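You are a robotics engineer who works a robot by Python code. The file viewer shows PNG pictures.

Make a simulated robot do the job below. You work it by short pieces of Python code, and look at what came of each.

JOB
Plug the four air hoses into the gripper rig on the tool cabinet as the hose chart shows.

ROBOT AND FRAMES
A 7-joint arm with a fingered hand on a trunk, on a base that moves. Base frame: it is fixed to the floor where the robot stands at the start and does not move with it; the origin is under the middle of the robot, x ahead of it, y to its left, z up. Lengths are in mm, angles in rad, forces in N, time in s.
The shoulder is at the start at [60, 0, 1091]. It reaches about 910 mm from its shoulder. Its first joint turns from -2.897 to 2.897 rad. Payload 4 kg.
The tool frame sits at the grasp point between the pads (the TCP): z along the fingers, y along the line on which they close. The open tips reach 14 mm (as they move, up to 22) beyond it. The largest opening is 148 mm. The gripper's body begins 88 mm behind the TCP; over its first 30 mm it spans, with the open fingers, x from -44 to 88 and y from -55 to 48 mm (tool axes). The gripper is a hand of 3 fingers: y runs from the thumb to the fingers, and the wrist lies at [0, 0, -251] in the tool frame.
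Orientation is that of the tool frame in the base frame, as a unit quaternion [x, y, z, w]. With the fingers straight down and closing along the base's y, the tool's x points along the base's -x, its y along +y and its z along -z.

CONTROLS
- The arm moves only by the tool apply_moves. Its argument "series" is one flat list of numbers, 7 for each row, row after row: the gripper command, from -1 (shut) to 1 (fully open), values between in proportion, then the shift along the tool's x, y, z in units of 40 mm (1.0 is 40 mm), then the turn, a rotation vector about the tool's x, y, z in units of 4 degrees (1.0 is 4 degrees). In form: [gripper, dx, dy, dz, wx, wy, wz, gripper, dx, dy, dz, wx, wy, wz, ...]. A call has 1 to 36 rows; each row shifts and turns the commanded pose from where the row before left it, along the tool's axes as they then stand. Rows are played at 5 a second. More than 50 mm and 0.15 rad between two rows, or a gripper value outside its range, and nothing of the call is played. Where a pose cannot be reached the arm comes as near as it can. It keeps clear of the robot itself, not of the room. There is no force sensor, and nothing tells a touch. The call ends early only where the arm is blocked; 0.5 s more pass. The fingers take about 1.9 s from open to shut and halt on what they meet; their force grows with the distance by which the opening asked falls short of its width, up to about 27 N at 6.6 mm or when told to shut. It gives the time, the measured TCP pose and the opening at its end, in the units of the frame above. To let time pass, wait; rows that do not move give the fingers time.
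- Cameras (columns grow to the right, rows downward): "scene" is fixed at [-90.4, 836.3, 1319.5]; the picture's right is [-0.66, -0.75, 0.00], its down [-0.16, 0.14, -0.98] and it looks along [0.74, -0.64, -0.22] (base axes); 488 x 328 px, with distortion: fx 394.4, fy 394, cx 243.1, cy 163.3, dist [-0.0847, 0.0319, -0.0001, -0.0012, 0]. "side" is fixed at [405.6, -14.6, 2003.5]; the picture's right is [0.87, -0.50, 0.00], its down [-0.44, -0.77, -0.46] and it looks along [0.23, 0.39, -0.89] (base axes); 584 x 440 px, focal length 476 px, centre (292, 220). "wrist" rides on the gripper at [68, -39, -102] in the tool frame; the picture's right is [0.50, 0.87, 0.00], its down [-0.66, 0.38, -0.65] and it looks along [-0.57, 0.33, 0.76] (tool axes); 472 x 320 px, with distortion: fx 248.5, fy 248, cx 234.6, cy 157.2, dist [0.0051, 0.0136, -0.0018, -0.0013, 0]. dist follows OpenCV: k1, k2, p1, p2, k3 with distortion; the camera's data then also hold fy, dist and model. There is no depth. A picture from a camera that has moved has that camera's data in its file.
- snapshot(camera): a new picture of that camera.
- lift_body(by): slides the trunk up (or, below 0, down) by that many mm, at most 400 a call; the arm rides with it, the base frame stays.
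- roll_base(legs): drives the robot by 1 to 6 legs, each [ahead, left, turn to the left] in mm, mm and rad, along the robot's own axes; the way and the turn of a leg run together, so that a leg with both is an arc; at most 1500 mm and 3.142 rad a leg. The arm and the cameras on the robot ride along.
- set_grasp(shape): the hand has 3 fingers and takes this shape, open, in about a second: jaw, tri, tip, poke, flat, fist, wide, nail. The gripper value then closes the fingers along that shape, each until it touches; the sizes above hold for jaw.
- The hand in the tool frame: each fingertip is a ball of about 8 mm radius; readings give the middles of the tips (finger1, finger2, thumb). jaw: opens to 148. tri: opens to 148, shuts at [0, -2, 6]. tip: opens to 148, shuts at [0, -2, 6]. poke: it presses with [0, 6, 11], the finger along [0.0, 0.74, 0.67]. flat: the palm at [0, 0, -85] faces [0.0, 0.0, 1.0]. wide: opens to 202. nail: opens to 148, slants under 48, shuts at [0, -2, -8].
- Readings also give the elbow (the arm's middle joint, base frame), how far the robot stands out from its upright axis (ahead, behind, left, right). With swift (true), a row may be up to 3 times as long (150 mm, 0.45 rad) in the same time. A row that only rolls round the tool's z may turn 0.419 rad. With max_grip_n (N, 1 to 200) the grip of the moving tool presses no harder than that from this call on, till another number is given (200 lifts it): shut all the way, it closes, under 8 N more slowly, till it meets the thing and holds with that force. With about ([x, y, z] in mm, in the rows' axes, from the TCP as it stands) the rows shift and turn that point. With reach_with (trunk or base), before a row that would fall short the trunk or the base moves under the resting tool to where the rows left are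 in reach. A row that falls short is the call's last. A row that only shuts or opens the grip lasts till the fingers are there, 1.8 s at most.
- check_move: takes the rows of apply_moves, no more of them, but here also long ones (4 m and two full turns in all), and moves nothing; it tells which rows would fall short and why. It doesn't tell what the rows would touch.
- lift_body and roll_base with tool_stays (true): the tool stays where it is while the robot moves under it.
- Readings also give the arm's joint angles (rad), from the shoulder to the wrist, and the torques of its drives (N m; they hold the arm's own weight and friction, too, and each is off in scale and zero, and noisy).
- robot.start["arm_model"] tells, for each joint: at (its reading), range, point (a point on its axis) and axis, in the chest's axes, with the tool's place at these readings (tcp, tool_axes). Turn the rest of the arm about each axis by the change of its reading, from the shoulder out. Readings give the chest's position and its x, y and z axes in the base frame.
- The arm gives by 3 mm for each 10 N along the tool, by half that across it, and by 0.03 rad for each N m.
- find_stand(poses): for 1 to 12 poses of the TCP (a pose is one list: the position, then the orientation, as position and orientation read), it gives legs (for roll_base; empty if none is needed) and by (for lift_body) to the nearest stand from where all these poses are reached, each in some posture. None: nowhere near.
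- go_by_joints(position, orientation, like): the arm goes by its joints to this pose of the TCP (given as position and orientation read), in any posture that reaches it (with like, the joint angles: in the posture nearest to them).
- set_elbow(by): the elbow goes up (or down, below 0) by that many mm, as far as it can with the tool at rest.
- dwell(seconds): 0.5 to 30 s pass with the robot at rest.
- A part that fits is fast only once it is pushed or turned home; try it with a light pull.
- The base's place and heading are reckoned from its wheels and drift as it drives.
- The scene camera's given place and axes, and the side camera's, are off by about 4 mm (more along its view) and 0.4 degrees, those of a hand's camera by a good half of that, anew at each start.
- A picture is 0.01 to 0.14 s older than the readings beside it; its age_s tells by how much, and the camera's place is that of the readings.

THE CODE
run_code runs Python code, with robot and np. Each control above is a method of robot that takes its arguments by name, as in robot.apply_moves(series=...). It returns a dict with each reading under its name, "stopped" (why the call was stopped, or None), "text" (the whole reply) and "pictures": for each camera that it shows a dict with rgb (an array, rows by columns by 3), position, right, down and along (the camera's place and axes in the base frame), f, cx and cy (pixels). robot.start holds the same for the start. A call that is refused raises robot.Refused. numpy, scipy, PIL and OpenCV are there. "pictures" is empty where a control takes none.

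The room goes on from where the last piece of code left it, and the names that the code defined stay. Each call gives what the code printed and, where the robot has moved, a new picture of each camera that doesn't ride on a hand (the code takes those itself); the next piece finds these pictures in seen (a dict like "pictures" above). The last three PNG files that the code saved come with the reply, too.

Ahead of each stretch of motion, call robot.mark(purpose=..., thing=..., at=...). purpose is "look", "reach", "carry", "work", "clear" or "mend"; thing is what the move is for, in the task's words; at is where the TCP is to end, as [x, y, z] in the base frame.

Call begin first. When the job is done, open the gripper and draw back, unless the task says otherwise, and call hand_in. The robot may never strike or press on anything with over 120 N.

Request:
begin()

```text
The code runs in /workdir/runs/start0.
time_s: 0.0
position: [347.7, -72.3, 1300.2]
orientation: [0.0, 1.0, 0.001, 0.0]
grip_width: 147.8
shape: jaw
fingertips: [[71.3, 40.8, 5.7], [-71.1, 40.6, 5.7], [-0.4, -81.8, 6.5]]
joint angles: [-0.321, -0.143, -0.471, 1.426, -0.068, 1.841, -1.735]
joint torques: [-0.4, -4.56, 0.76, -5.7, -0.05, -0.09, 0.05]
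elbow: [49.3, -20.2, 1433.3]
trunk travel left (down, up): [-526.0, 64.0]
robot x, y, heading: [-0.6, -0.6, 0.004]
stands out: [430.0, 285.0, 338.0, 261.0]
chest position: [0.1, 0.8, 1091.1]
chest axes: [[1.0, 0.0, 0.0], [0.0, 1.0, 0.0], [0.0, 0.0, 1.0]]
at 0 s; pictures: scene, side
```

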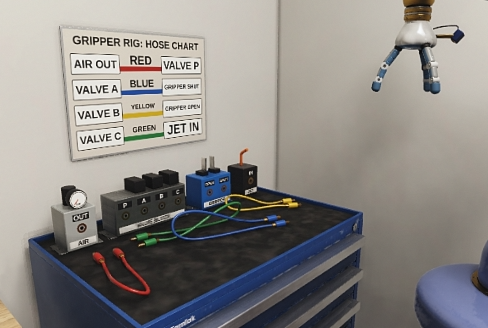

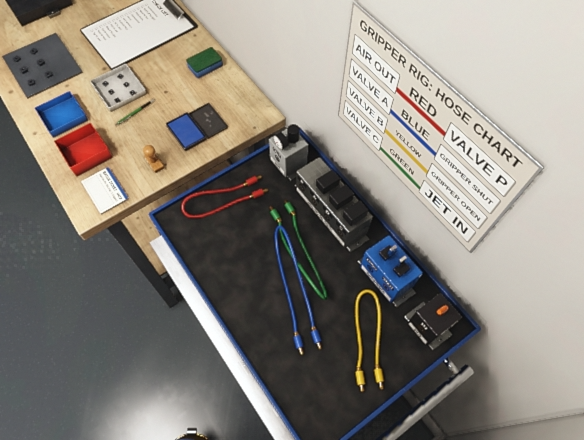

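```python
import numpy as np, cv2
from PIL import Image
print(robot.start.keys())
for k,v in robot.start.items():
    if k!='pictures': print(k, v)
for k,v in robot.start['pictures'].items():
    print(k,{a:b for a,b in v.items() if a!='rgb'})
def up(img,box,s,name):
    x0,y0,x1,y1=box
    im=Image.fromarray(np.asarray(img).astype(np.uint8)).crop(box).resize(((x1-x0)*s,(y1-y0)*s),Image.BICUBIC)
    im.save(name)
P=robot.start['pictures']
up(P['scene']['rgb'],(20,130,320,310),5,'a.png')
up(P['side']['rgb'],(150,110,490,420),4,'b.png')
w=robot.snapshot(camera='wrist')
print(w.keys())
Image.fromarray(w['pictures']['wrist']['rgb']).resize((944,640)).save('c.png')
```

```text
dict_keys(['stopped', 'text', 'time_s', 'position', 'orientation', 'grip_width', 'shape', 'fingertips', 'joint angles', 'joint torques', 'elbow', 'trunk travel left (down, up)', 'robot x, y, heading', 'stands out', 'chest position', 'chest axes', 'pictures', 'arm_model'])
stopped None
text time_s: 0.0
position: [347.7, -72.3, 1300.2]
orientation: [0.0, 1.0, 0.001, 0.0]
grip_width: 147.8
shape: jaw
fingertips: [[71.3, 40.8, 5.7], [-71.1, 40.6, 5.7], [-0.4, -81.8, 6.5]]
joint angles: [-0.321, -0.143, -0.471, 1.426, -0.068, 1.841, -1.735]
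joint torques: [-0.4, -4.56, 0.76, -5.7, -0.05, -0.09, 0.05]
elbow: [49.3, -20.2, 1433.3]
trunk travel left (down, up): [-526.0, 64.0]
robot x, y, heading: [-0.6, -0.6, 0.004]
stands out: [430.0, 285.0, 338.0, 261.0]
chest position: [0.1, 0.8, 1091.1]
chest axes: [[1.0, 0.0, 0.0], [0.0, 1.0, 0.0], [0.0, 0.0, 1.0]]
time_s 0.0
position [347.7, -72.3, 1300.2]
orientation [0.0, 1.0, 0.001, 0.0]
grip_width 147.8
shape jaw
fingertips [[71.3, 40.8, 5.7], [-71.1, 40.6, 5.7], [-0.4, -81.8, 6.5]]
joint angles [-0.321, -0.143, -0.471, 1.426, -0.068, 1.841, -1.735]
joint torques [-0.4, -4.56, 0.76, -5.7, -0.05, -0.09, 0.05]
elbow [49.3, -20.2, 1433.3]
trunk travel left (down, up) [-526.0, 64.0]
robot x, y, heading [-0.6, -0.6, 0.004]
stands out [430.0, 285.0, 338.0, 261.0]
chest position [0.1, 0.8, 1091.1]
chest axes [[1.0, 0.0, 0.0], [0.0, 1.0, 0.0], [0.0, 0.0, 1.0]]
arm_model {'at': [-0.32062, -0.14294, -0.47072, 1.42646, -0.06772, 1.84185, -1.73521], 'range': [[-2.86234, 2.86234], [-1.46608, 2.05949], [-2.56563, 2.56563], [0.03491, 2.56563], [-2.86234, 2.86234], [-2.00713, 2.00713], [-3.00197, 3.00197]], 'point': [[60.0, 0.0, -161.7], [60.0, -0.1, 0.2], [46.4, -4.6, 100.1], [50.3, -20.8, 338.0], [138.6, -37.9, 400.8], [347.6, -72.5, 459.8], [347.6, -72.5, 389.8]], 'axis': [[0.0, 0.0, -1.0], [-0.3151, 0.9491, 0.0], [-0.1352, -0.0449, 0.9898], [0.1453, 0.9873, 0.0647], [0.9505, -0.1574, 0.268], [0.1635, 0.9865, -0.0004], [0.0002, -0.0005, -1.0]], 'slides': [False, False, False, False, False, False, False], 'tcp': [347.7, -72.6, 209.1], 'tool_axes': [[-1.0, -0.0001, -0.0002], [-0.0001, 1.0, -0.0005], [0.0002, -0.0005, -1.0]]}
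scene {'position': array([ -90.4,  836.3, 1319.5]), 'right': array([-0.6564, -0.7544,  0.    ]), 'down': array([-0.1631,  0.1419, -0.9763]), 'along': array([ 0.7366, -0.6408, -0.2162]), 'f': 394.4, 'cx': 243.1, 'cy': 163.3, 'fy': 394.0, 'dist': array([-0.0847,  0.0319, -0.0001, -0.0012,  0.    ]), 'model': 'radial', 'age_s': 0.05}
wrist {'position': array([ 279.9, -112.7, 1401.3]), 'right': array([-0.5003,  0.8659, -0.0012]), 'down': array([0.6545, 0.3791, 0.6542]), 'along': array([ 0.5669,  0.3266, -0.7563]), 'f': 248.5, 'cx': 234.6, 'cy': 157.2, 'fy': 248.0, 'dist': array([ 0.0051,  0.0136, -0.0018, -0.0013,  0.    ]), 'model': 'radial', 'age_s': 0.035}
side {'position': array([ 405.6,  -14.6, 2003.5]), 'right': array([ 0.8665, -0.4991,  0.    ]), 'down': array([-0.4445, -0.7717, -0.455 ]), 'along': array([ 0.2271,  0.3943, -0.8905]), 'f': 476.3, 'cx': 292.0, 'cy': 220.0, 'age_s': 0.037}
dict_keys(['stopped', 'text', 'taken', 'pictures'])
at 0 s; pictures: a.png, b.png, c.png
```

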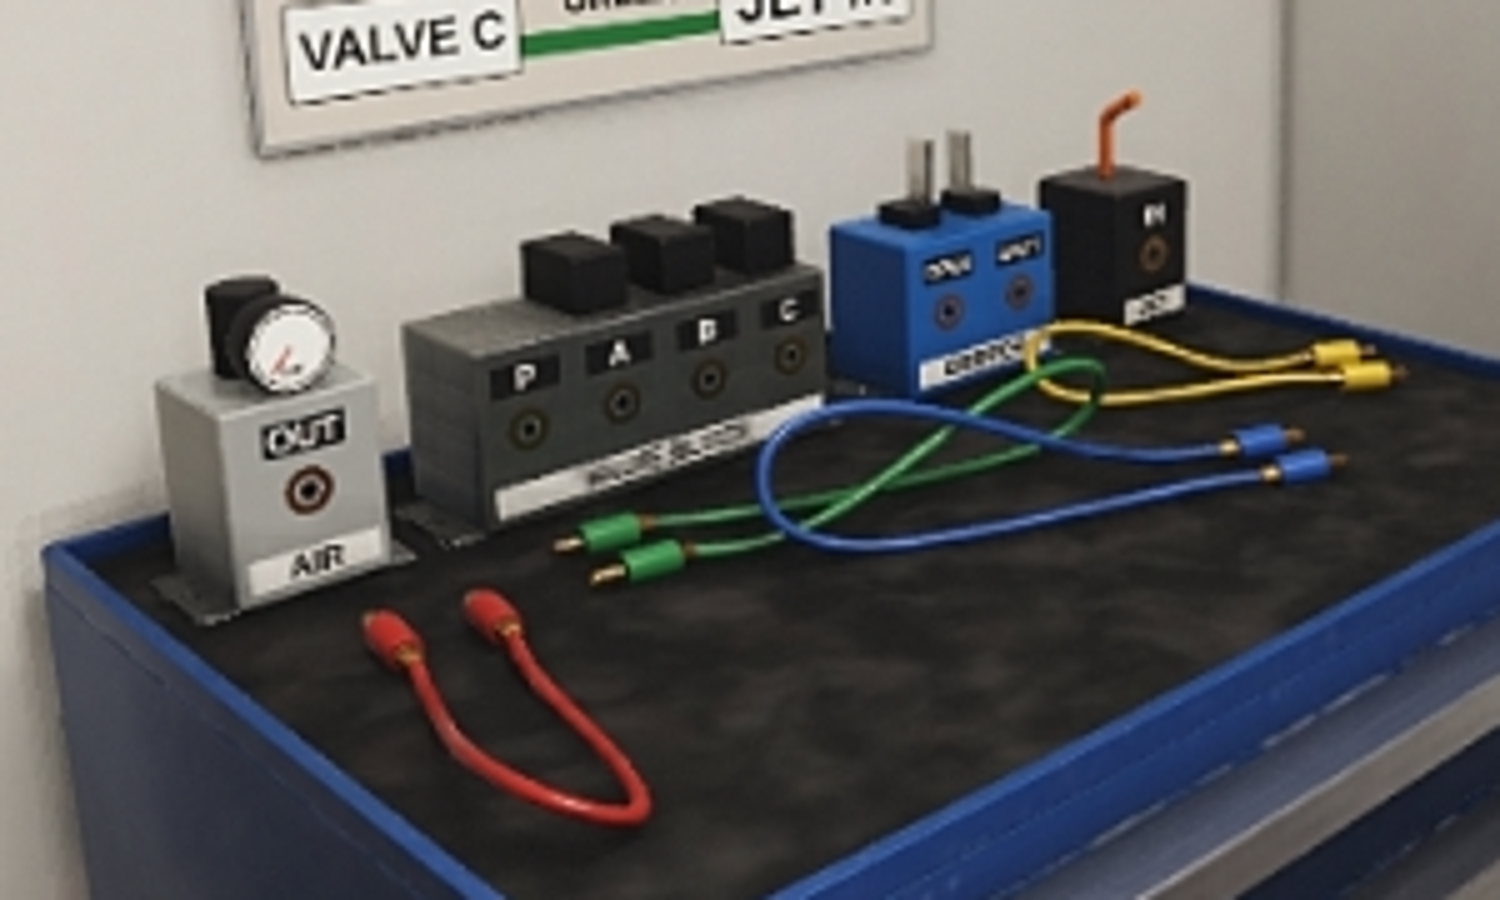

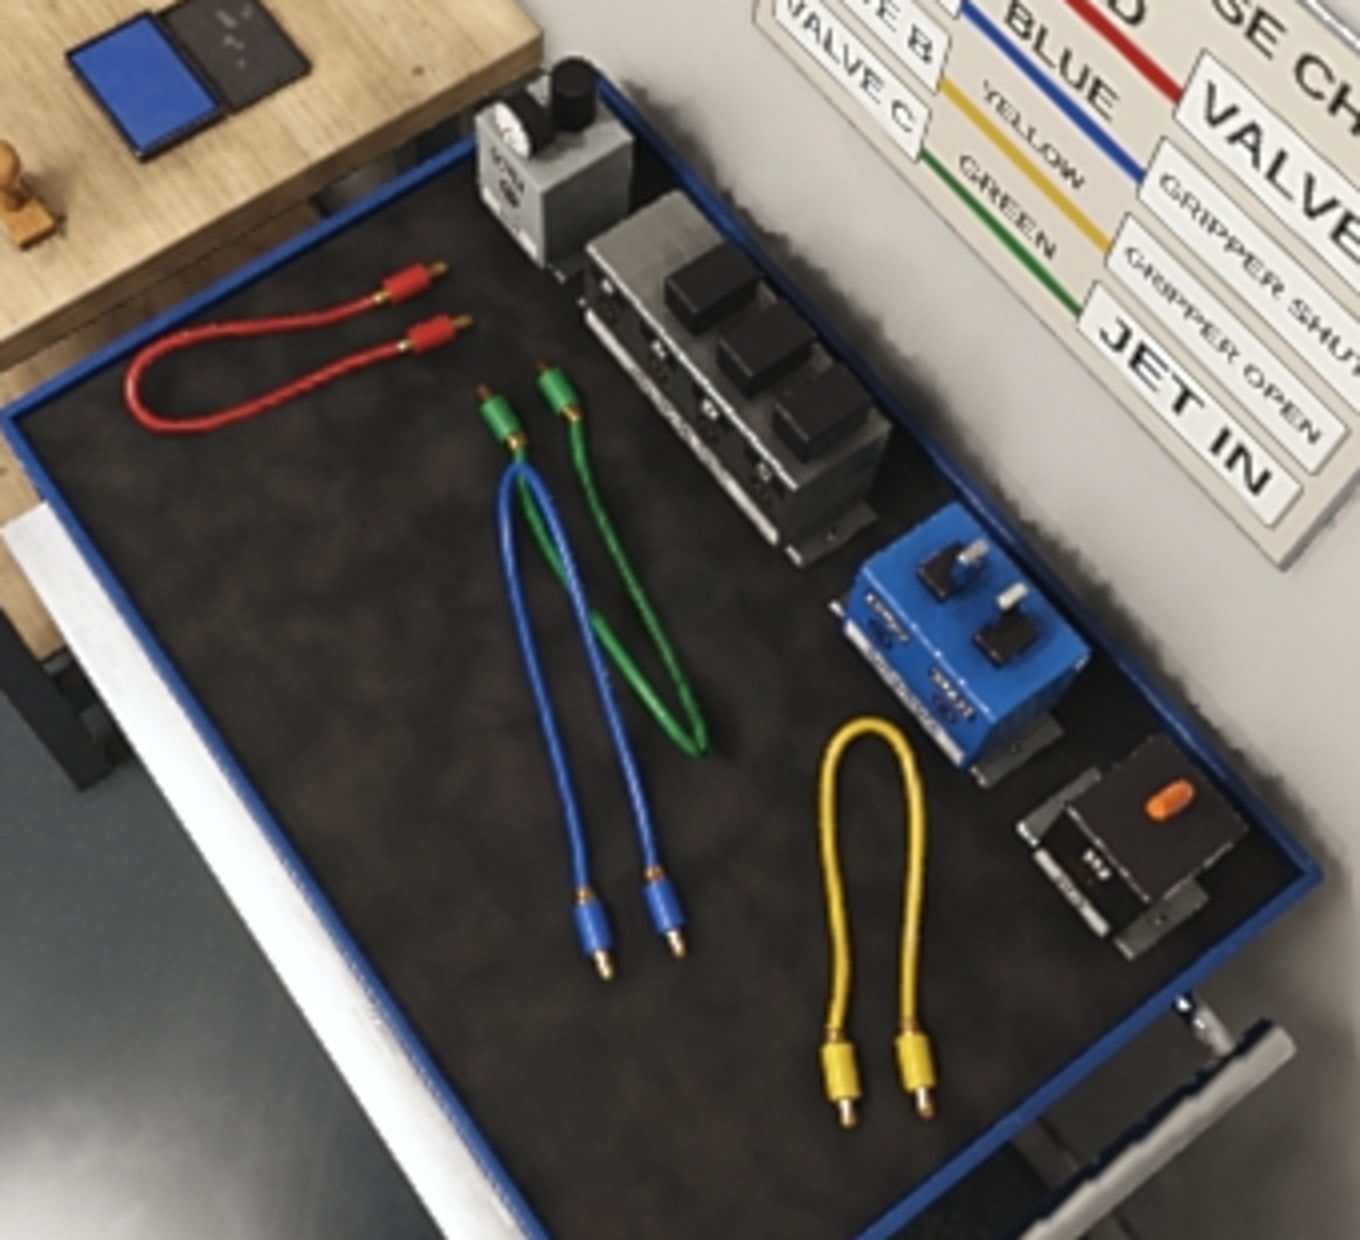

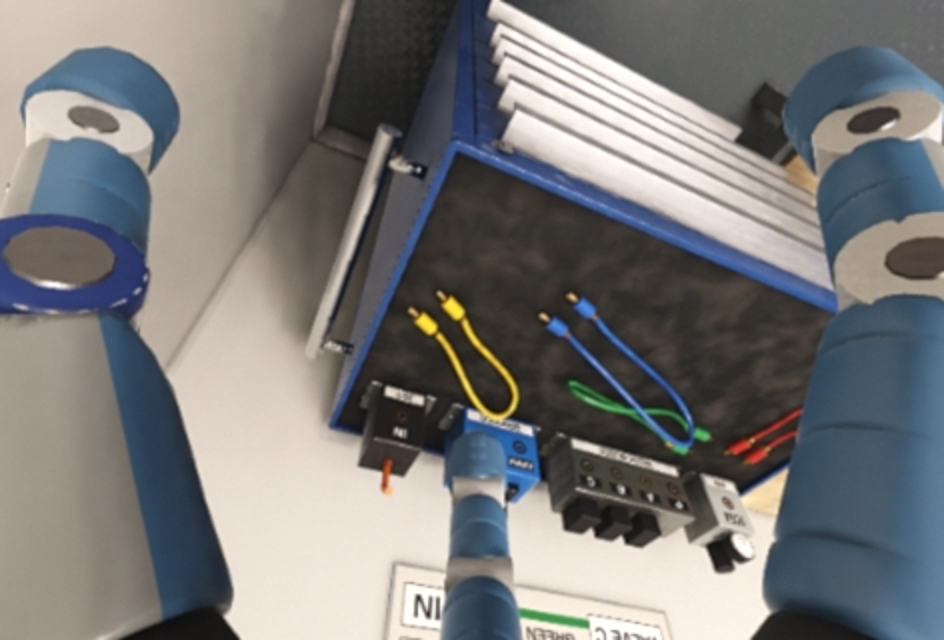

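```python
from scipy.spatial.transform import Rotation as Rot
from scipy.optimize import least_squares
np.set_printoptions(precision=2,suppress=True,linewidth=160)
def camK(c):
    K=np.array([[c['f'],0,c['cx']],[0,c.get('fy',c['f']),c['cy']],[0,0,1.]])
    d=np.array(c.get('dist',np.zeros(5)),float)
    R=np.array([c['right'],c['down'],c['along']],float)
    U,_,Vt=np.linalg.svd(R); R=U@Vt
    return K,d,R,np.array(c['position'],float)
def proj(c,X):
    K,d,R,t=camK(c); X=np.atleast_2d(np.array(X,float))
    Y=(X-t)@R.T
    p,_=cv2.projectPoints(Y.reshape(-1,1,3),np.zeros(3),np.zeros(3),K,d)
    return p.reshape(-1,2)
def ray(c,uv):
    K,d,R,t=camK(c)
    n=cv2.undistortPoints(np.array(uv,float).reshape(1,1,2),K,d).ravel()
    v=R.T@np.array([n[0],n[1],1]); return t,v/np.linalg.norm(v)
def tri(obs):
    A=np.zeros((3,3));b=np.zeros(3)
    for c,uv in obs:
        t,v=ray(c,uv); M=np.eye(3)-np.outer(v,v); A+=M;b+=M@t
    X=np.linalg.solve(A,b)
    return X,[ (proj(c,X)[0]-np.array(uv)).round(1).tolist() for c,uv in obs]
def onz(c,uv,z):
    t,v=ray(c,uv); return t+v*(z-t[2])/v[2]
def onplane(c,uv,p0,n):
    t,v=ray(c,uv); return t+v*(np.dot(np.array(p0)-t,n))/np.dot(v,n)
SC=P['scene'];SD=P['side'];W0=w['pictures']['wrist']
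def sa(x,y): return (20+(x+.5)/5-.5,130+(y+.5)/5-.5)
def sb(x,y): return (150+(x+.5)/4-.5,110+(y+.5)/4-.5)
def sw(x,y): return ((x+.5)/2-.5,(y+.5)/2-.5)
pts={'OUT':((308,489),(510,190),(728,502)),
'P':((528,428),(610,310),(674,489)),
'A':((621,400),(657,372),(645,480)),
'B':((708,377),(708,428),(616,472)),
'C':((790,356),(762,487),(587,465)),
'OPEN':((948,311),(883,637),(520,447)),
'SHUT':((1018,291),(946,712),None),
'IN':((1152,253),(1085,880),(402,416)),
'red1':((390,635),(405,283),(757,455)),
'red2':((490,612),(432,335),(741,446)),
'g1':((612,533),(556,388),None),
'g2':((655,560),(498,415),(702,435)),
'b1':((1262,441),(663,903),(557,326)),
'b2':((1302,465),(592,926),(586,308)),
'y1':((1337,353),(915,1060),(426,323)),
'y2':((1367,375),(840,1070),(453,307)),
'cornerBL':((50,553),(580,62),None),
}
for k,(a,b,c) in pts.items():
    o=[(SC,sa(*a)),(SD,sb(*b))]
    print(k,*tri(o), end=' | ')
    if c: print(*tri(o+[(W0,sw(*c))]))
    else: print()
```

```text
OUT [ 711.81  591.62 1013.95] [[-1.5, -0.8], [-0.0, 1.4]] | [ 709.04  592.5  1012.51] [[-1.4, 0.3], [-1.1, 1.9], [-0.8, 1.4]]
P [ 722.46  486.87 1013.09] [[-0.9, -0.5], [-0.1, 1.0]] | [ 719.5   488.16 1013.26] [[-0.9, -0.1], [-1.4, 1.1], [-1.1, 0.7]]
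A [ 725.65  437.07 1013.77] [[-0.3, -0.2], [-0.0, 0.4]] | [ 724.07  437.71 1012.42] [[-0.2, 0.6], [-0.8, 0.7], [-0.5, 1.0]]
B [ 731.12  388.85 1013.91] [[-0.8, -0.4], [-0.1, 0.9]] | [ 730.14  389.1  1011.79] [[-0.7, 0.6], [-0.6, 1.4], [-0.2, 1.3]]
C [ 737.02  339.91 1013.46] [[-1.2, -0.6], [-0.2, 1.5]] | [ 735.87  340.35 1011.91] [[-1.1, 0.2], [-0.8, 1.8], [-0.4, 1.0]]
OPEN [ 747.43  230.88 1012.51] [[-0.4, -0.2], [-0.1, 0.5]] | [ 745.68  232.06 1012.  ] [[-0.3, 0.2], [-1.1, 0.5], [-0.8, 0.7]]
SHUT [ 752.8   177.89 1012.54] [[-0.3, -0.1], [-0.1, 0.4]] | 
IN [ 763.02   66.5  1012.89] [[-0.1, -0.0], [-0.0, 0.1]] | [ 762.65   66.57 1012.  ] [[-0.0, 0.3], [-0.3, 0.3], [-0.2, 0.6]]
red1 [632.92 588.83 974.89] [[-0.8, -0.4], [-0.0, 0.6]] | [630.97 589.29 973.55] [[-0.5, 0.7], [-0.8, 1.1], [-0.5, 1.2]]
red2 [630.35 547.96 973.3 ] [[-0.6, -0.3], [-0.1, 0.5]] | [627.5  548.85 972.92] [[-0.4, 0.5], [-1.2, 0.8], [-0.9, 1.0]]
g1 [676.33 473.22 974.07] [[-1.9, -0.9], [-0.2, 1.8]] | 
g2 [635.84 473.87 975.  ] [[-2.1, -1.0], [-0.3, 2.0]] | [633.73 474.7  974.91] [[-2.0, -0.5], [-1.2, 2.1], [-0.8, 0.7]]
b1 [569.29 171.1  973.53] [[-1.5, -0.4], [-0.6, 1.7]] | [568.49 170.87 972.09] [[-1.2, 0.2], [-0.9, 2.1], [-0.2, 1.1]]
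b2 [530.86 180.44 973.76] [[-1.0, -0.3], [-0.4, 1.1]] | [529.4  180.97 973.07] [[-0.7, 0.2], [-1.1, 1.3], [-0.6, 1.0]]
y1 [641.44  36.55 973.43] [[-0.9, -0.2], [-0.4, 1.3]] | [640.84  36.19 971.97] [[-0.7, 0.3], [-0.7, 1.7], [-0.2, 1.0]]
y2 [604.85  51.85 972.74] [[-1.0, -0.2], [-0.5, 1.3]] | [604.12  51.65 971.46] [[-0.8, 0.2], [-0.8, 1.7], [-0.2, 1.0]]
cornerBL [812.55 677.4  976.83] [[-2.9, -1.6], [0.1, 2.7]] |
at 0 s; pictures: none, as the robot has not moved
```

```python
def avg(cam,n=6):
    L=[robot.snapshot(camera=cam)['pictures'][cam] for _ in range(n)]
    c=dict(L[-1]); c['rgb']=np.mean([l['rgb'].astype(float) for l in L],0).round().astype(np.uint8); return c
SC=avg('scene');SD=avg('side');W0=avg('wrist')
print(np.abs(SC['rgb'].astype(int)-P['scene']['rgb']).mean())
up(SC['rgb'],(350,0,488,110),9,'a.png')
up(SC['rgb'],(0,0,488,328),3,'b.png')
up(SD['rgb'],(0,0,584,440),3,'c.png')
for uv in [(150,214),(481,328),(150,243),(275,438),(80,238),(285,118),(470,368),(390,435)]:
    print(uv,onz(SD,uv,977),onz(SD,uv,940))
print(robot.snapshot(camera='scene')['text'])
```

```text
0.6244189824070372
(150, 214) [375.84 626.75 977.  ] [374.77 649.87 940.  ]
(481, 328) [891.29   7.35 977.  ] [908.8    8.14 940.  ]
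(150, 243) [346.3  554.43 977.  ] [344.16 574.94 940.  ]
(275, 438) [398.81  40.43 977.  ] [398.57  42.42 940.  ]
(80, 238) [207.24 649.54 977.  ] [200.09 673.48 940.  ]
(285, 118) [806.25 719.11 977.  ] [820.69 745.56 940.  ]
(470, 368) [816.27 -46.46 977.  ] [831.07 -47.61 940.  ]
(390, 435) [597.39 -67.75 977.  ] [604.3  -69.66 940.  ]
taken
at 0 s; pictures: a.png, b.png, c.png
```

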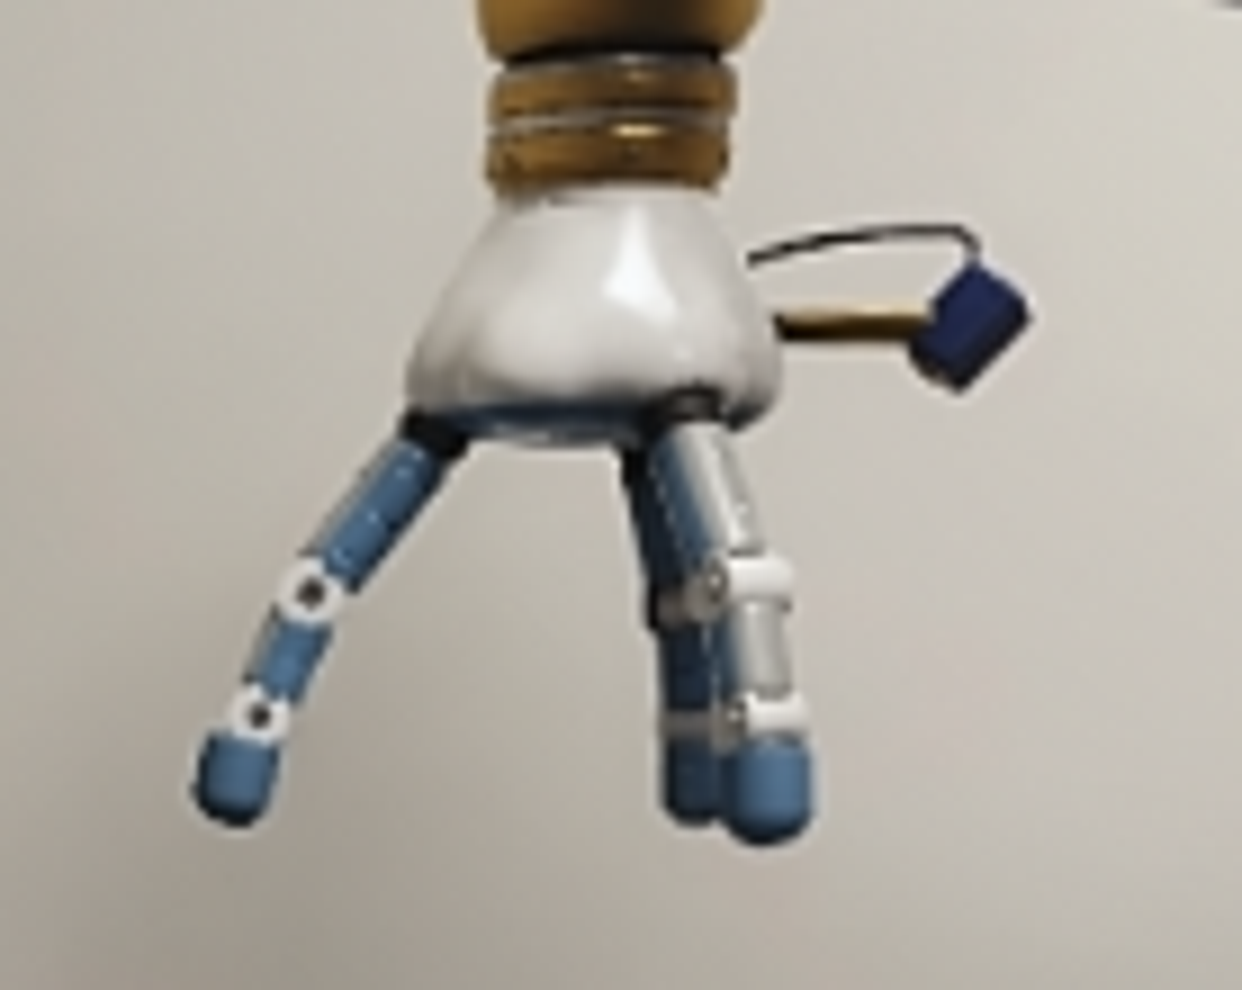

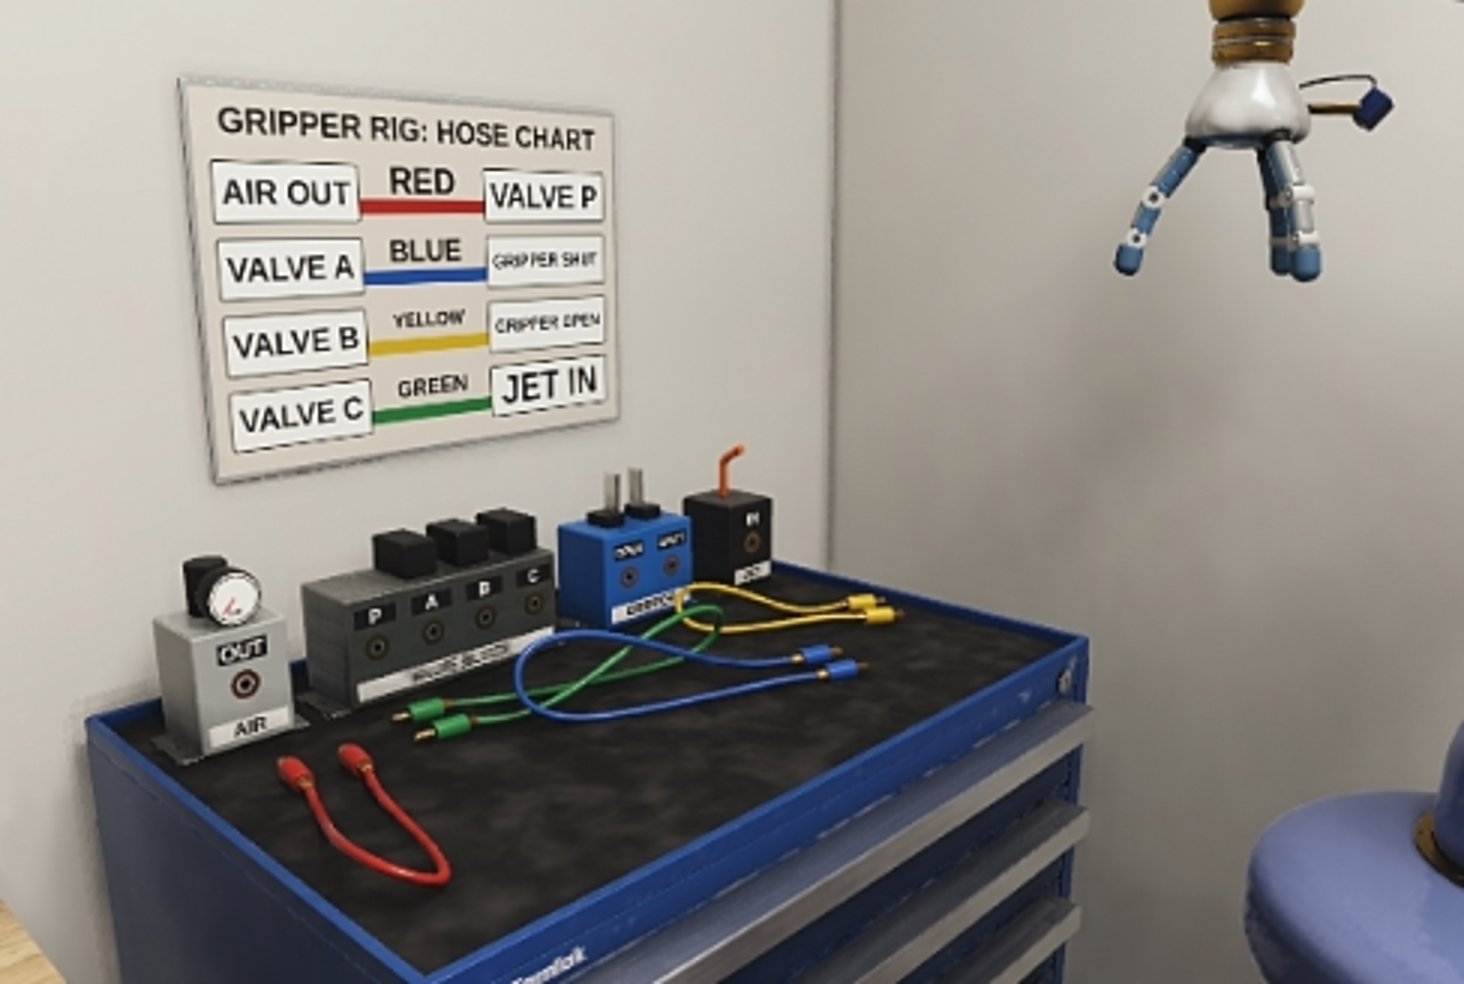

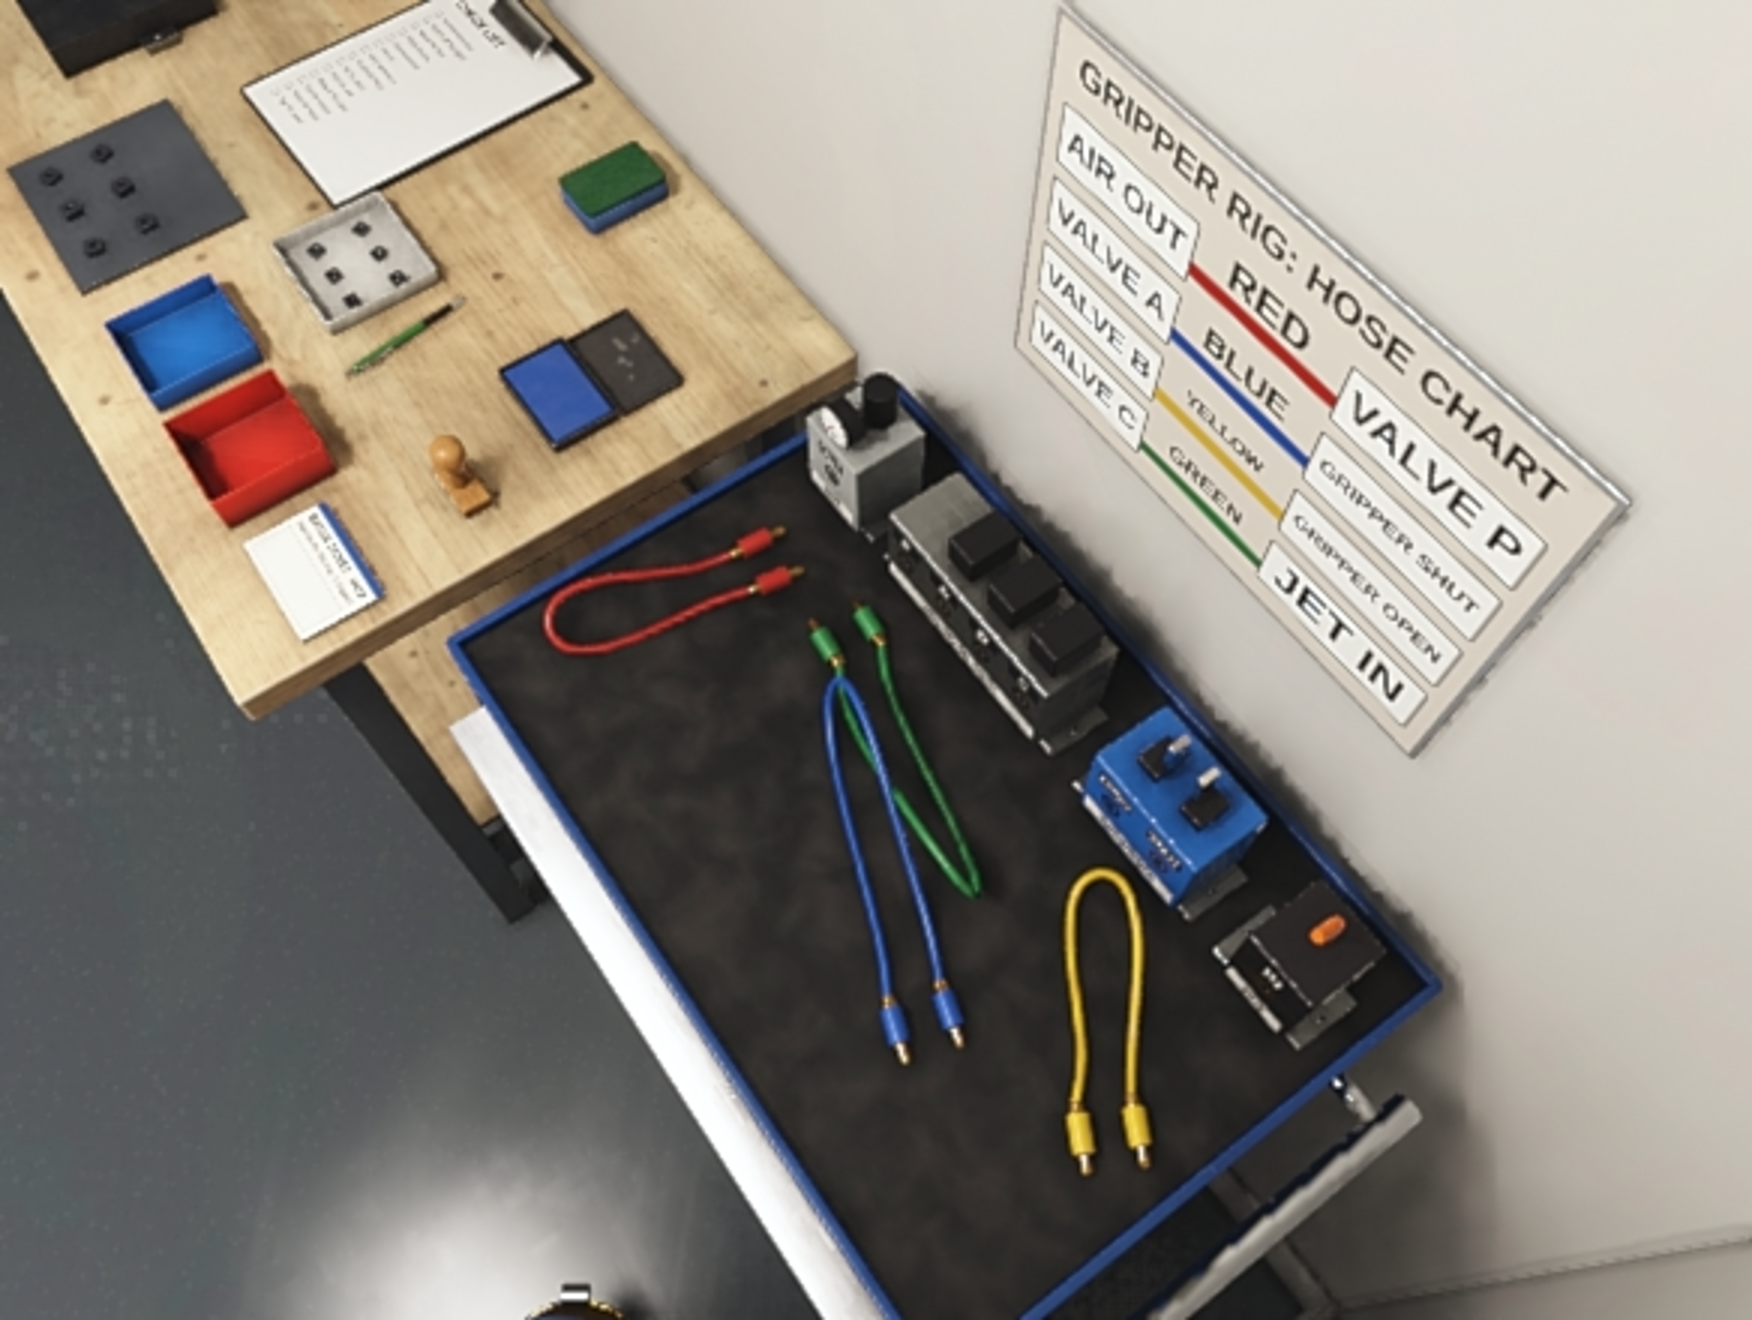

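```python
AM=robot.start['arm_model']
q0=np.array(AM['at']);QR=np.array(AM['range']);JP=np.array(AM['point']);JA=np.array(AM['axis']);JA/=np.linalg.norm(JA,axis=1)[:,None]
T0R=np.array(AM['tool_axes']).T; U,_,Vt=np.linalg.svd(T0R);T0R=U@Vt; T0p=np.array(AM['tcp'])
def rv(v): return cv2.Rodrigues(np.asarray(v,float))[0]
def fk(q,chest=(0,0,1091.1),yaw=0,full=False):
    R=rv([0,0,yaw]);t=np.array(chest,float);pts=[];ax=[]
    for i in range(7):
        pts.append(R@JP[i]+t);ax.append(R@JA[i])
        Ri=rv(JA[i]*(q[i]-q0[i])); t=t+R@(JP[i]-Ri@JP[i]); R=R@Ri
    p=R@T0p+t;Rt=R@T0R
    return (p,Rt,np.array(pts),np.array(ax)) if full else (p,Rt)
def ik(p,R,q,chest,yaw=0,it=60,mid=0.02):
    q=np.array(q,float)
    for _ in range(it):
        pp,RR,pts,ax=fk(q,chest,yaw,True)
        e=np.r_[(p-pp)/300,Rot.from_matrix(R@RR.T).as_rotvec()]
        J=np.vstack([np.cross(ax,pp-pts).T/300,ax.T])
        Ji=J.T@np.linalg.inv(J@J.T+1e-3*np.eye(6))
        c=QR.mean(1);h=(QR[:,1]-QR[:,0])/2
        g=-((q-c)/h)**3*mid
        dq=Ji@e+(np.eye(7)-np.linalg.pinv(J)@J)@g
        dq*=min(1,0.3/np.abs(dq).max())
        q=np.clip(q+dq,QR[:,0],QR[:,1])
    pp,RR=fk(q,chest,yaw)
    return q,np.linalg.norm(p-pp),np.linalg.norm(Rot.from_matrix(R@RR.T).as_rotvec())
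def penR(head,th,top='f1'):
    h=np.radians(head);t=np.radians(th)
    f=np.array([np.cos(h),np.sin(h),0]);up_=np.array([0,0,1.])
    z=f*np.cos(t)-up_*np.sin(t); u=f*np.sin(t)+up_*np.cos(t)
    a={'f1':30,'th':-90,'f2':150}[top]; a=np.radians(a)
    v=np.cross(z,u)
    x=u*np.cos(a)-v*np.sin(a); y=u*np.sin(a)+v*np.cos(a)
    return np.c_[x,y,z]
up(SD['rgb'],(235,165,305,230),16,'a.png')
up(SD['rgb'],(280,315,400,400),12,'b.png')
up(SC['rgb'],(50,190,190,275),10,'c.png')
```

```text
at 0 s; pictures: a.png, b.png, c.png
```

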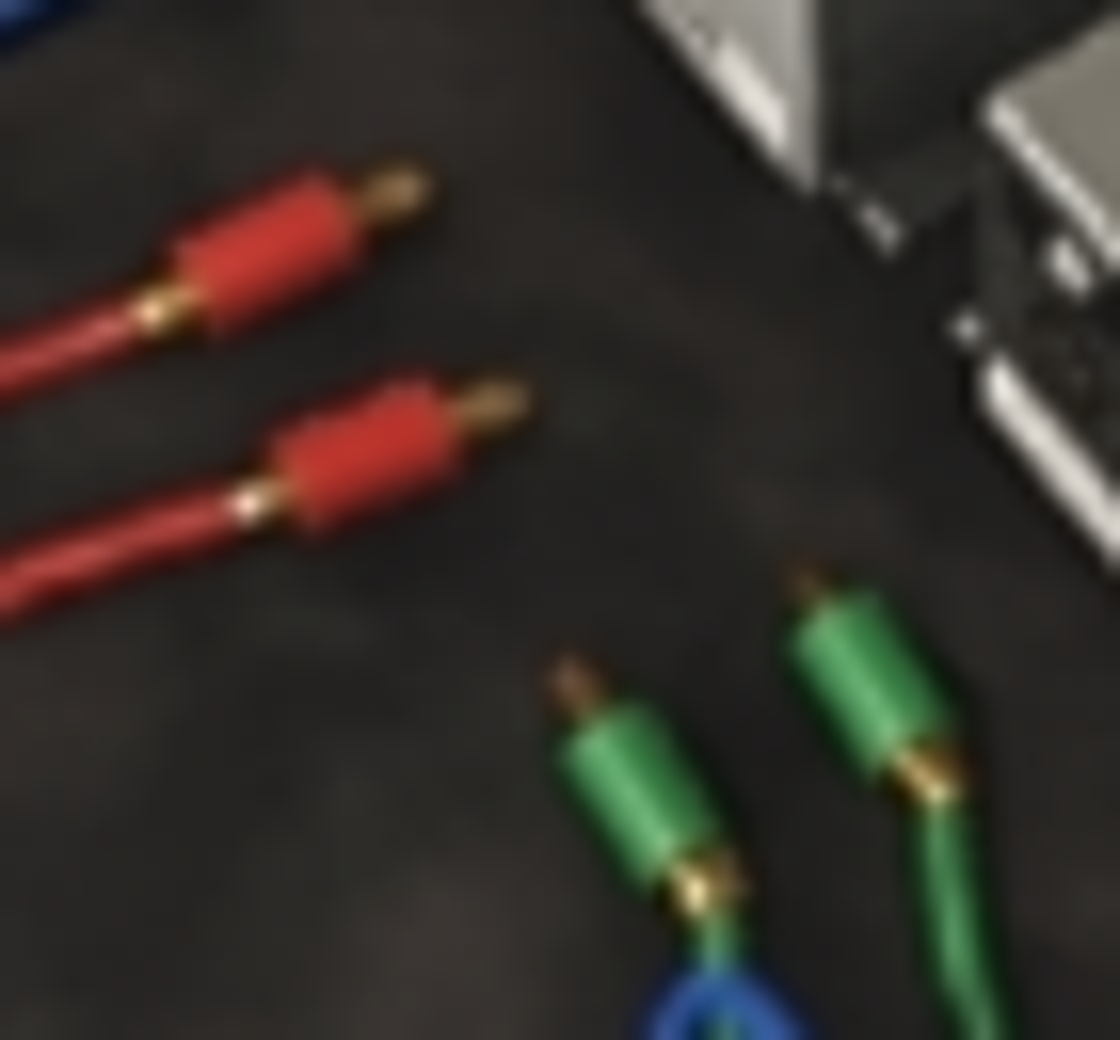

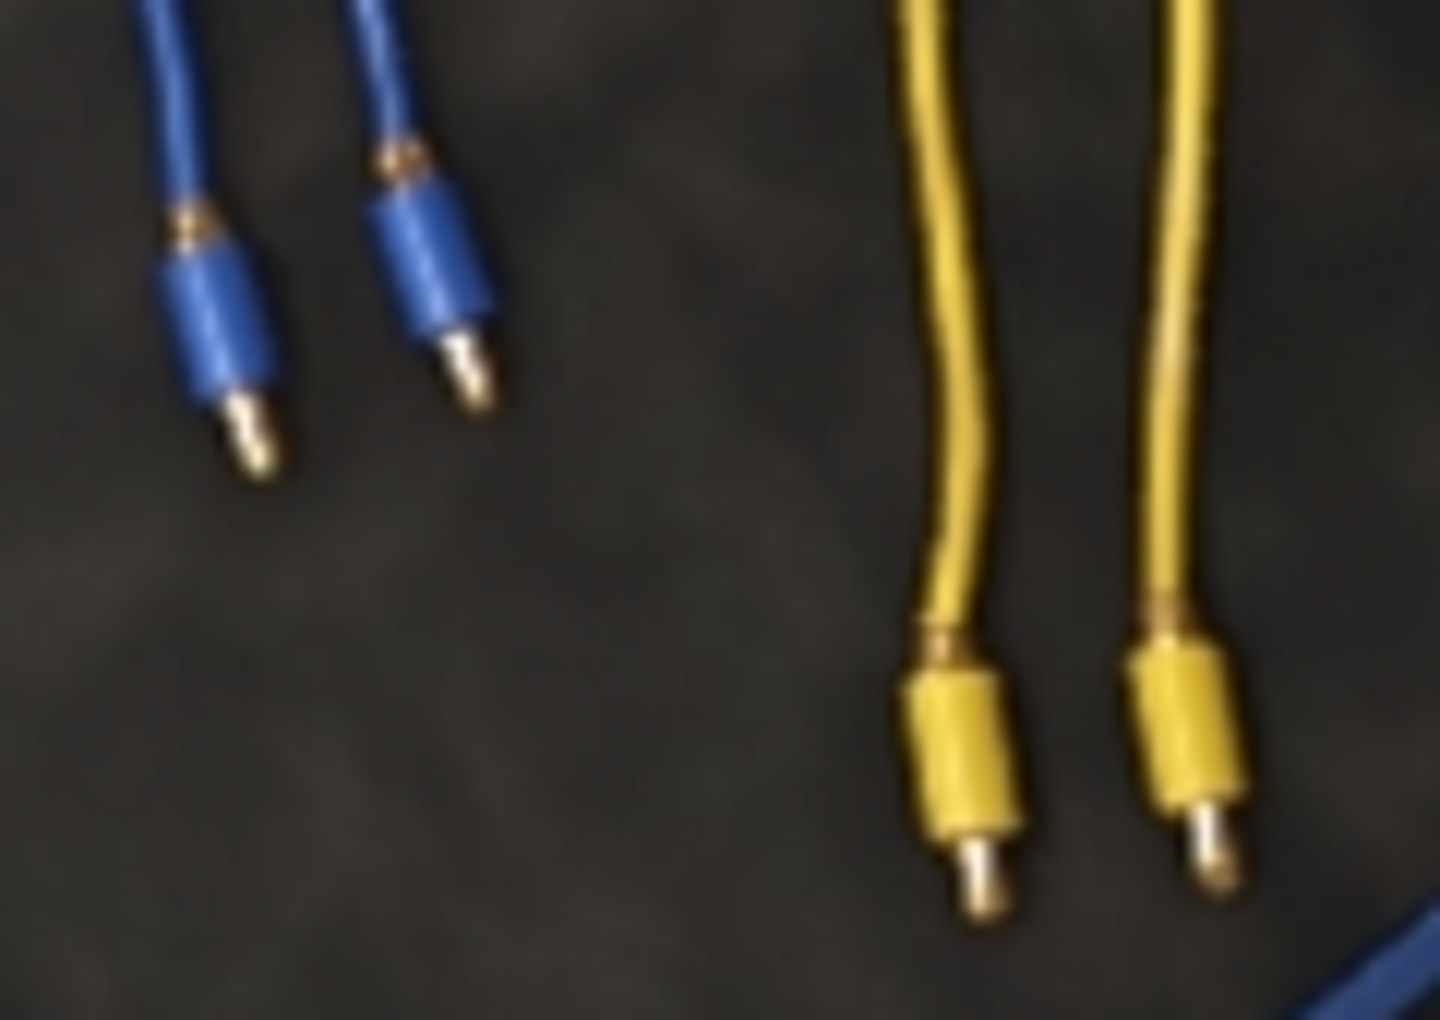

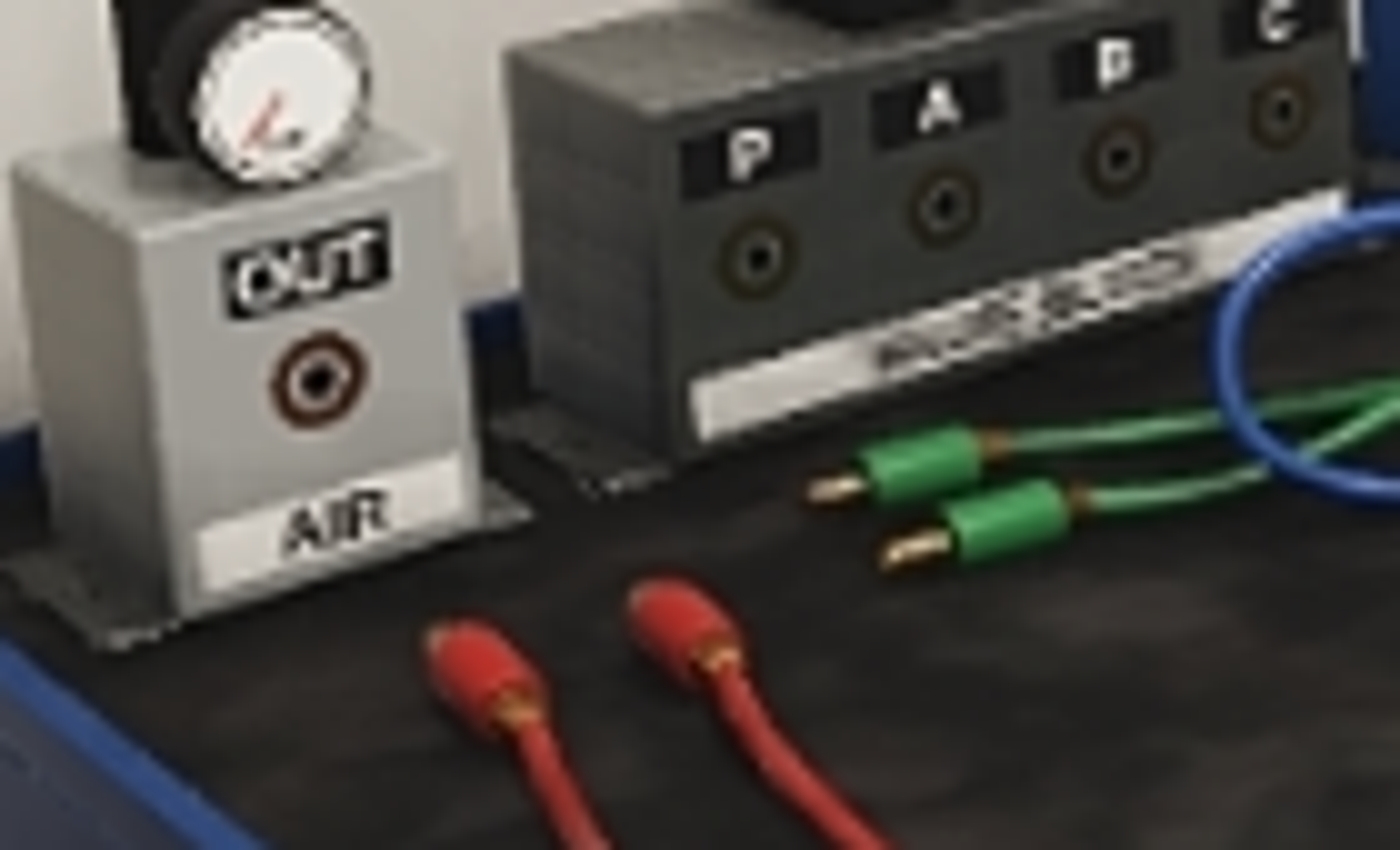

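```python
def z_(x0,y0,s): return lambda x,y:(x0+(x+.5)/s-.5,y0+(y+.5)/s-.5)
A=z_(235,165,16);B=z_(280,315,12)
pl={'r1':(A(435,175),A(347,217),A(195,290),A(135,320)),
'r2':(A(535,392),A(445,425),A(290,485),A(228,508)),
'g1':(A(795,555),A(832,615),A(910,750),A(942,805)),
'g2':(A(555,652),A(595,722),A(685,865),A(715,925)),
'b1':(B(485,415),B(457,328),B(412,188),B(397,140)),
'b2':(B(267,482),B(238,392),B(200,250),B(186,203)),
'y1':(B(1225,897),B(1203,803),B(1175,645),B(1165,595)),
'y2':(B(988,925),B(975,835),B(950,672),B(942,625))}
PL={}
for k,v in pl.items():
    X=[onz(SD,u,972.5) for u in v]
    d=X[0]-X[3];h=np.degrees(np.arctan2(d[1],d[0]))
    PL[k]=((X[1]+X[2])/2,h)
    print(k,PL[k][0],round(h,1),[round(np.linalg.norm(X[i]-X[i+1]),1) for i in range(3)])
C=z_(50,190,10)
for nm,a,b in [('air top front L',C(140,240),None),('valve top front L',C(660,112),None),('air bot',C(180,612),None),('gauge',C(280,95),None),('valve bot',C(690,455),None)]:
    print(nm,onplane(SC,a,[711.8,591.6,0],[0.9953,0.097,0]))
PORT={'OUT':[711,592,1013],'P':[721.3,487.5,1013],'A':[726,437.5,1013],'B':[731,389,1013],'C':[736,340,1013],'OPEN':[746.5,231,1013],'SHUT':[752,178,1013],'IN':[762.7,66.5,1013]}
for base in [(-20,280),(20,280),(40,280)]:
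  for cz in (1091,):
    print(base,cz)
    for k,(c,h) in list(PL.items())+[(k,(np.array(v)-[20,2,0],5.6)) for k,v in PORT.items() if k in('OUT','B','IN')]:
        R=penR(h,38); p=np.array(c)-R[:,2]*10
        qi=np.array([0,0.3,0,1.5,0,1.0,1.1])
        q=qi
        for s in np.linspace(0,1,8):
            q,e1,e2=ik(p,penR(h*s,38),q,(base[0],base[1],cz),it=25)
        print('  ',k,q,round(e1,1),round(e2,3))
```

```text
r1 [635.78 591.13 972.5 ] 0.2 [np.float64(15.9), np.float64(27.2), np.float64(10.8)]
r2 [631.64 550.83 972.5 ] -6.0 [np.float64(15.2), np.float64(26.2), np.float64(10.4)]
g1 [679.75 476.4  972.5 ] 87.5 [np.float64(12.1), np.float64(26.6), np.float64(10.7)]
g2 [639.55 477.26 972.5 ] 88.2 [np.float64(13.8), np.float64(28.5), np.float64(11.3)]
b1 [572.43 172.23 972.5 ] -103.4 [np.float64(16.0), np.float64(26.3), np.float64(9.1)]
b2 [533.11 181.86 972.5 ] -104.0 [np.float64(16.5), np.float64(26.2), np.float64(8.9)]
y1 [644.08  37.68 972.5 ] -112.9 [np.float64(15.6), np.float64(26.6), np.float64(8.6)]
y2 [607.25  53.22 972.5 ] -114.5 [np.float64(14.8), np.float64(27.3), np.float64(8.0)]
air top front L [ 708.84  621.95 1050.62]
valve top front L [ 720.16  505.78 1050.91]
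air bot [708.79 622.45 969.24]
gauge [ 711.92  590.33 1074.15]
valve bot [720.23 505.13 969.15]
(-20, 280) 1091
   r1 [-1.26  0.87 -0.87  1.65 -0.05  0.12  1.94] 0.0 0.0
   r2 [-1.3   0.89 -0.95  1.72  0.05  0.15  1.92] 0.0 0.0
   g1 [-0.02  1.09 -0.09  0.84 -2.12 -1.36  2.33] 0.0 0.0
   g2 [-0.12  0.95 -0.25  1.14 -1.98 -1.35  2.15] 0.0 0.0
   b1 [ 0.03  0.95  0.35  1.18  2.09 -1.64  0.22] 0.0 0.0
   b2 [ 0.09  0.86  0.44  1.39  2.08 -1.64  0.35] 0.0 0.0
   y1 [ 0.08  1.49  0.34  0.03  1.91 -1.85 -0.35] 22.8 0.016
   y2 [ 0.19  1.27  0.49  0.55  1.87 -1.83 -0.06] 0.0 0.0
   OUT [-0.97  0.78 -0.61  1.47 -0.2   0.18  1.82] 0.0 0.0
   B [-0.33  0.56 -0.19  1.74 -0.16 -0.05  1.33] 0.0 0.0
   IN [0.77 0.82 0.55 1.37 0.39 0.27 0.07] 0.0 0.0
(20, 280) 1091
   r1 [-1.4   0.85 -0.94  1.79 -0.08  0.09  2.01] 0.0 0.0
   r2 [-1.44  0.86 -1.02  1.85  0.02  0.11  2.  ] 0.0 0.0
   g1 [-0.12  0.95 -0.25  1.16 -1.97 -1.34  2.15] 0.0 0.0
   g2 [-0.26  0.87 -0.45  1.38 -1.84 -1.39  2.01] 0.0 0.0
   b1 [ 0.13  0.86  0.48  1.41  2.05 -1.64  0.35] 0.0 0.0
   b2 [ 0.18  0.79  0.56  1.59  2.06 -1.64  0.46] 0.0 0.0
   y1 [ 0.25  1.22  0.53  0.67  1.83 -1.79 -0.03] 0.0 0.0
   y2 [ 0.35  1.1   0.63  0.99  1.84 -1.8   0.17] 0.0 0.0
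   OUT [-1.12  0.73 -0.72  1.63 -0.23  0.13  1.9 ] 0.0 0.0
   B [-0.44  0.47 -0.3   1.9  -0.19 -0.12  1.39] 0.0 0.0
   IN [ 0.91  0.75  0.65  1.55  0.45  0.2  -0.04] 0.0 0.0
(40, 280) 1091
   r1 [-1.47  0.84 -0.98  1.85 -0.11  0.08  2.07] 0.0 0.0
   r2 [-1.51  0.85 -1.06  1.91 -0.02  0.1   2.05] 0.0 0.0
   g1 [-0.19  0.9  -0.36  1.28 -1.9  -1.36  2.08] 0.0 0.0
   g2 [-0.34  0.84 -0.55  1.49 -1.79 -1.41  1.95] 0.0 0.0
   b1 [ 0.18  0.82  0.54  1.52  2.04 -1.64  0.41] 0.0 0.0
   b2 [ 0.23  0.76  0.62  1.68  2.05 -1.64  0.51] 0.0 0.0
   y1 [ 0.33  1.14  0.61  0.88  1.81 -1.78  0.08] 0.0 0.0
   y2 [ 0.42  1.05  0.7   1.14  1.82 -1.8   0.24] 0.0 0.0
   OUT [-1.2   0.71 -0.78  1.7  -0.25  0.11  1.95] 0.0 0.0
   B [-0.52  0.44 -0.37  1.98 -0.21 -0.15  1.43] 0.0 0.0
   IN [ 0.99  0.72  0.71  1.64  0.49  0.17 -0.1 ] 0.0 0.0
at 0 s; pictures: none, as the robot has not moved
```

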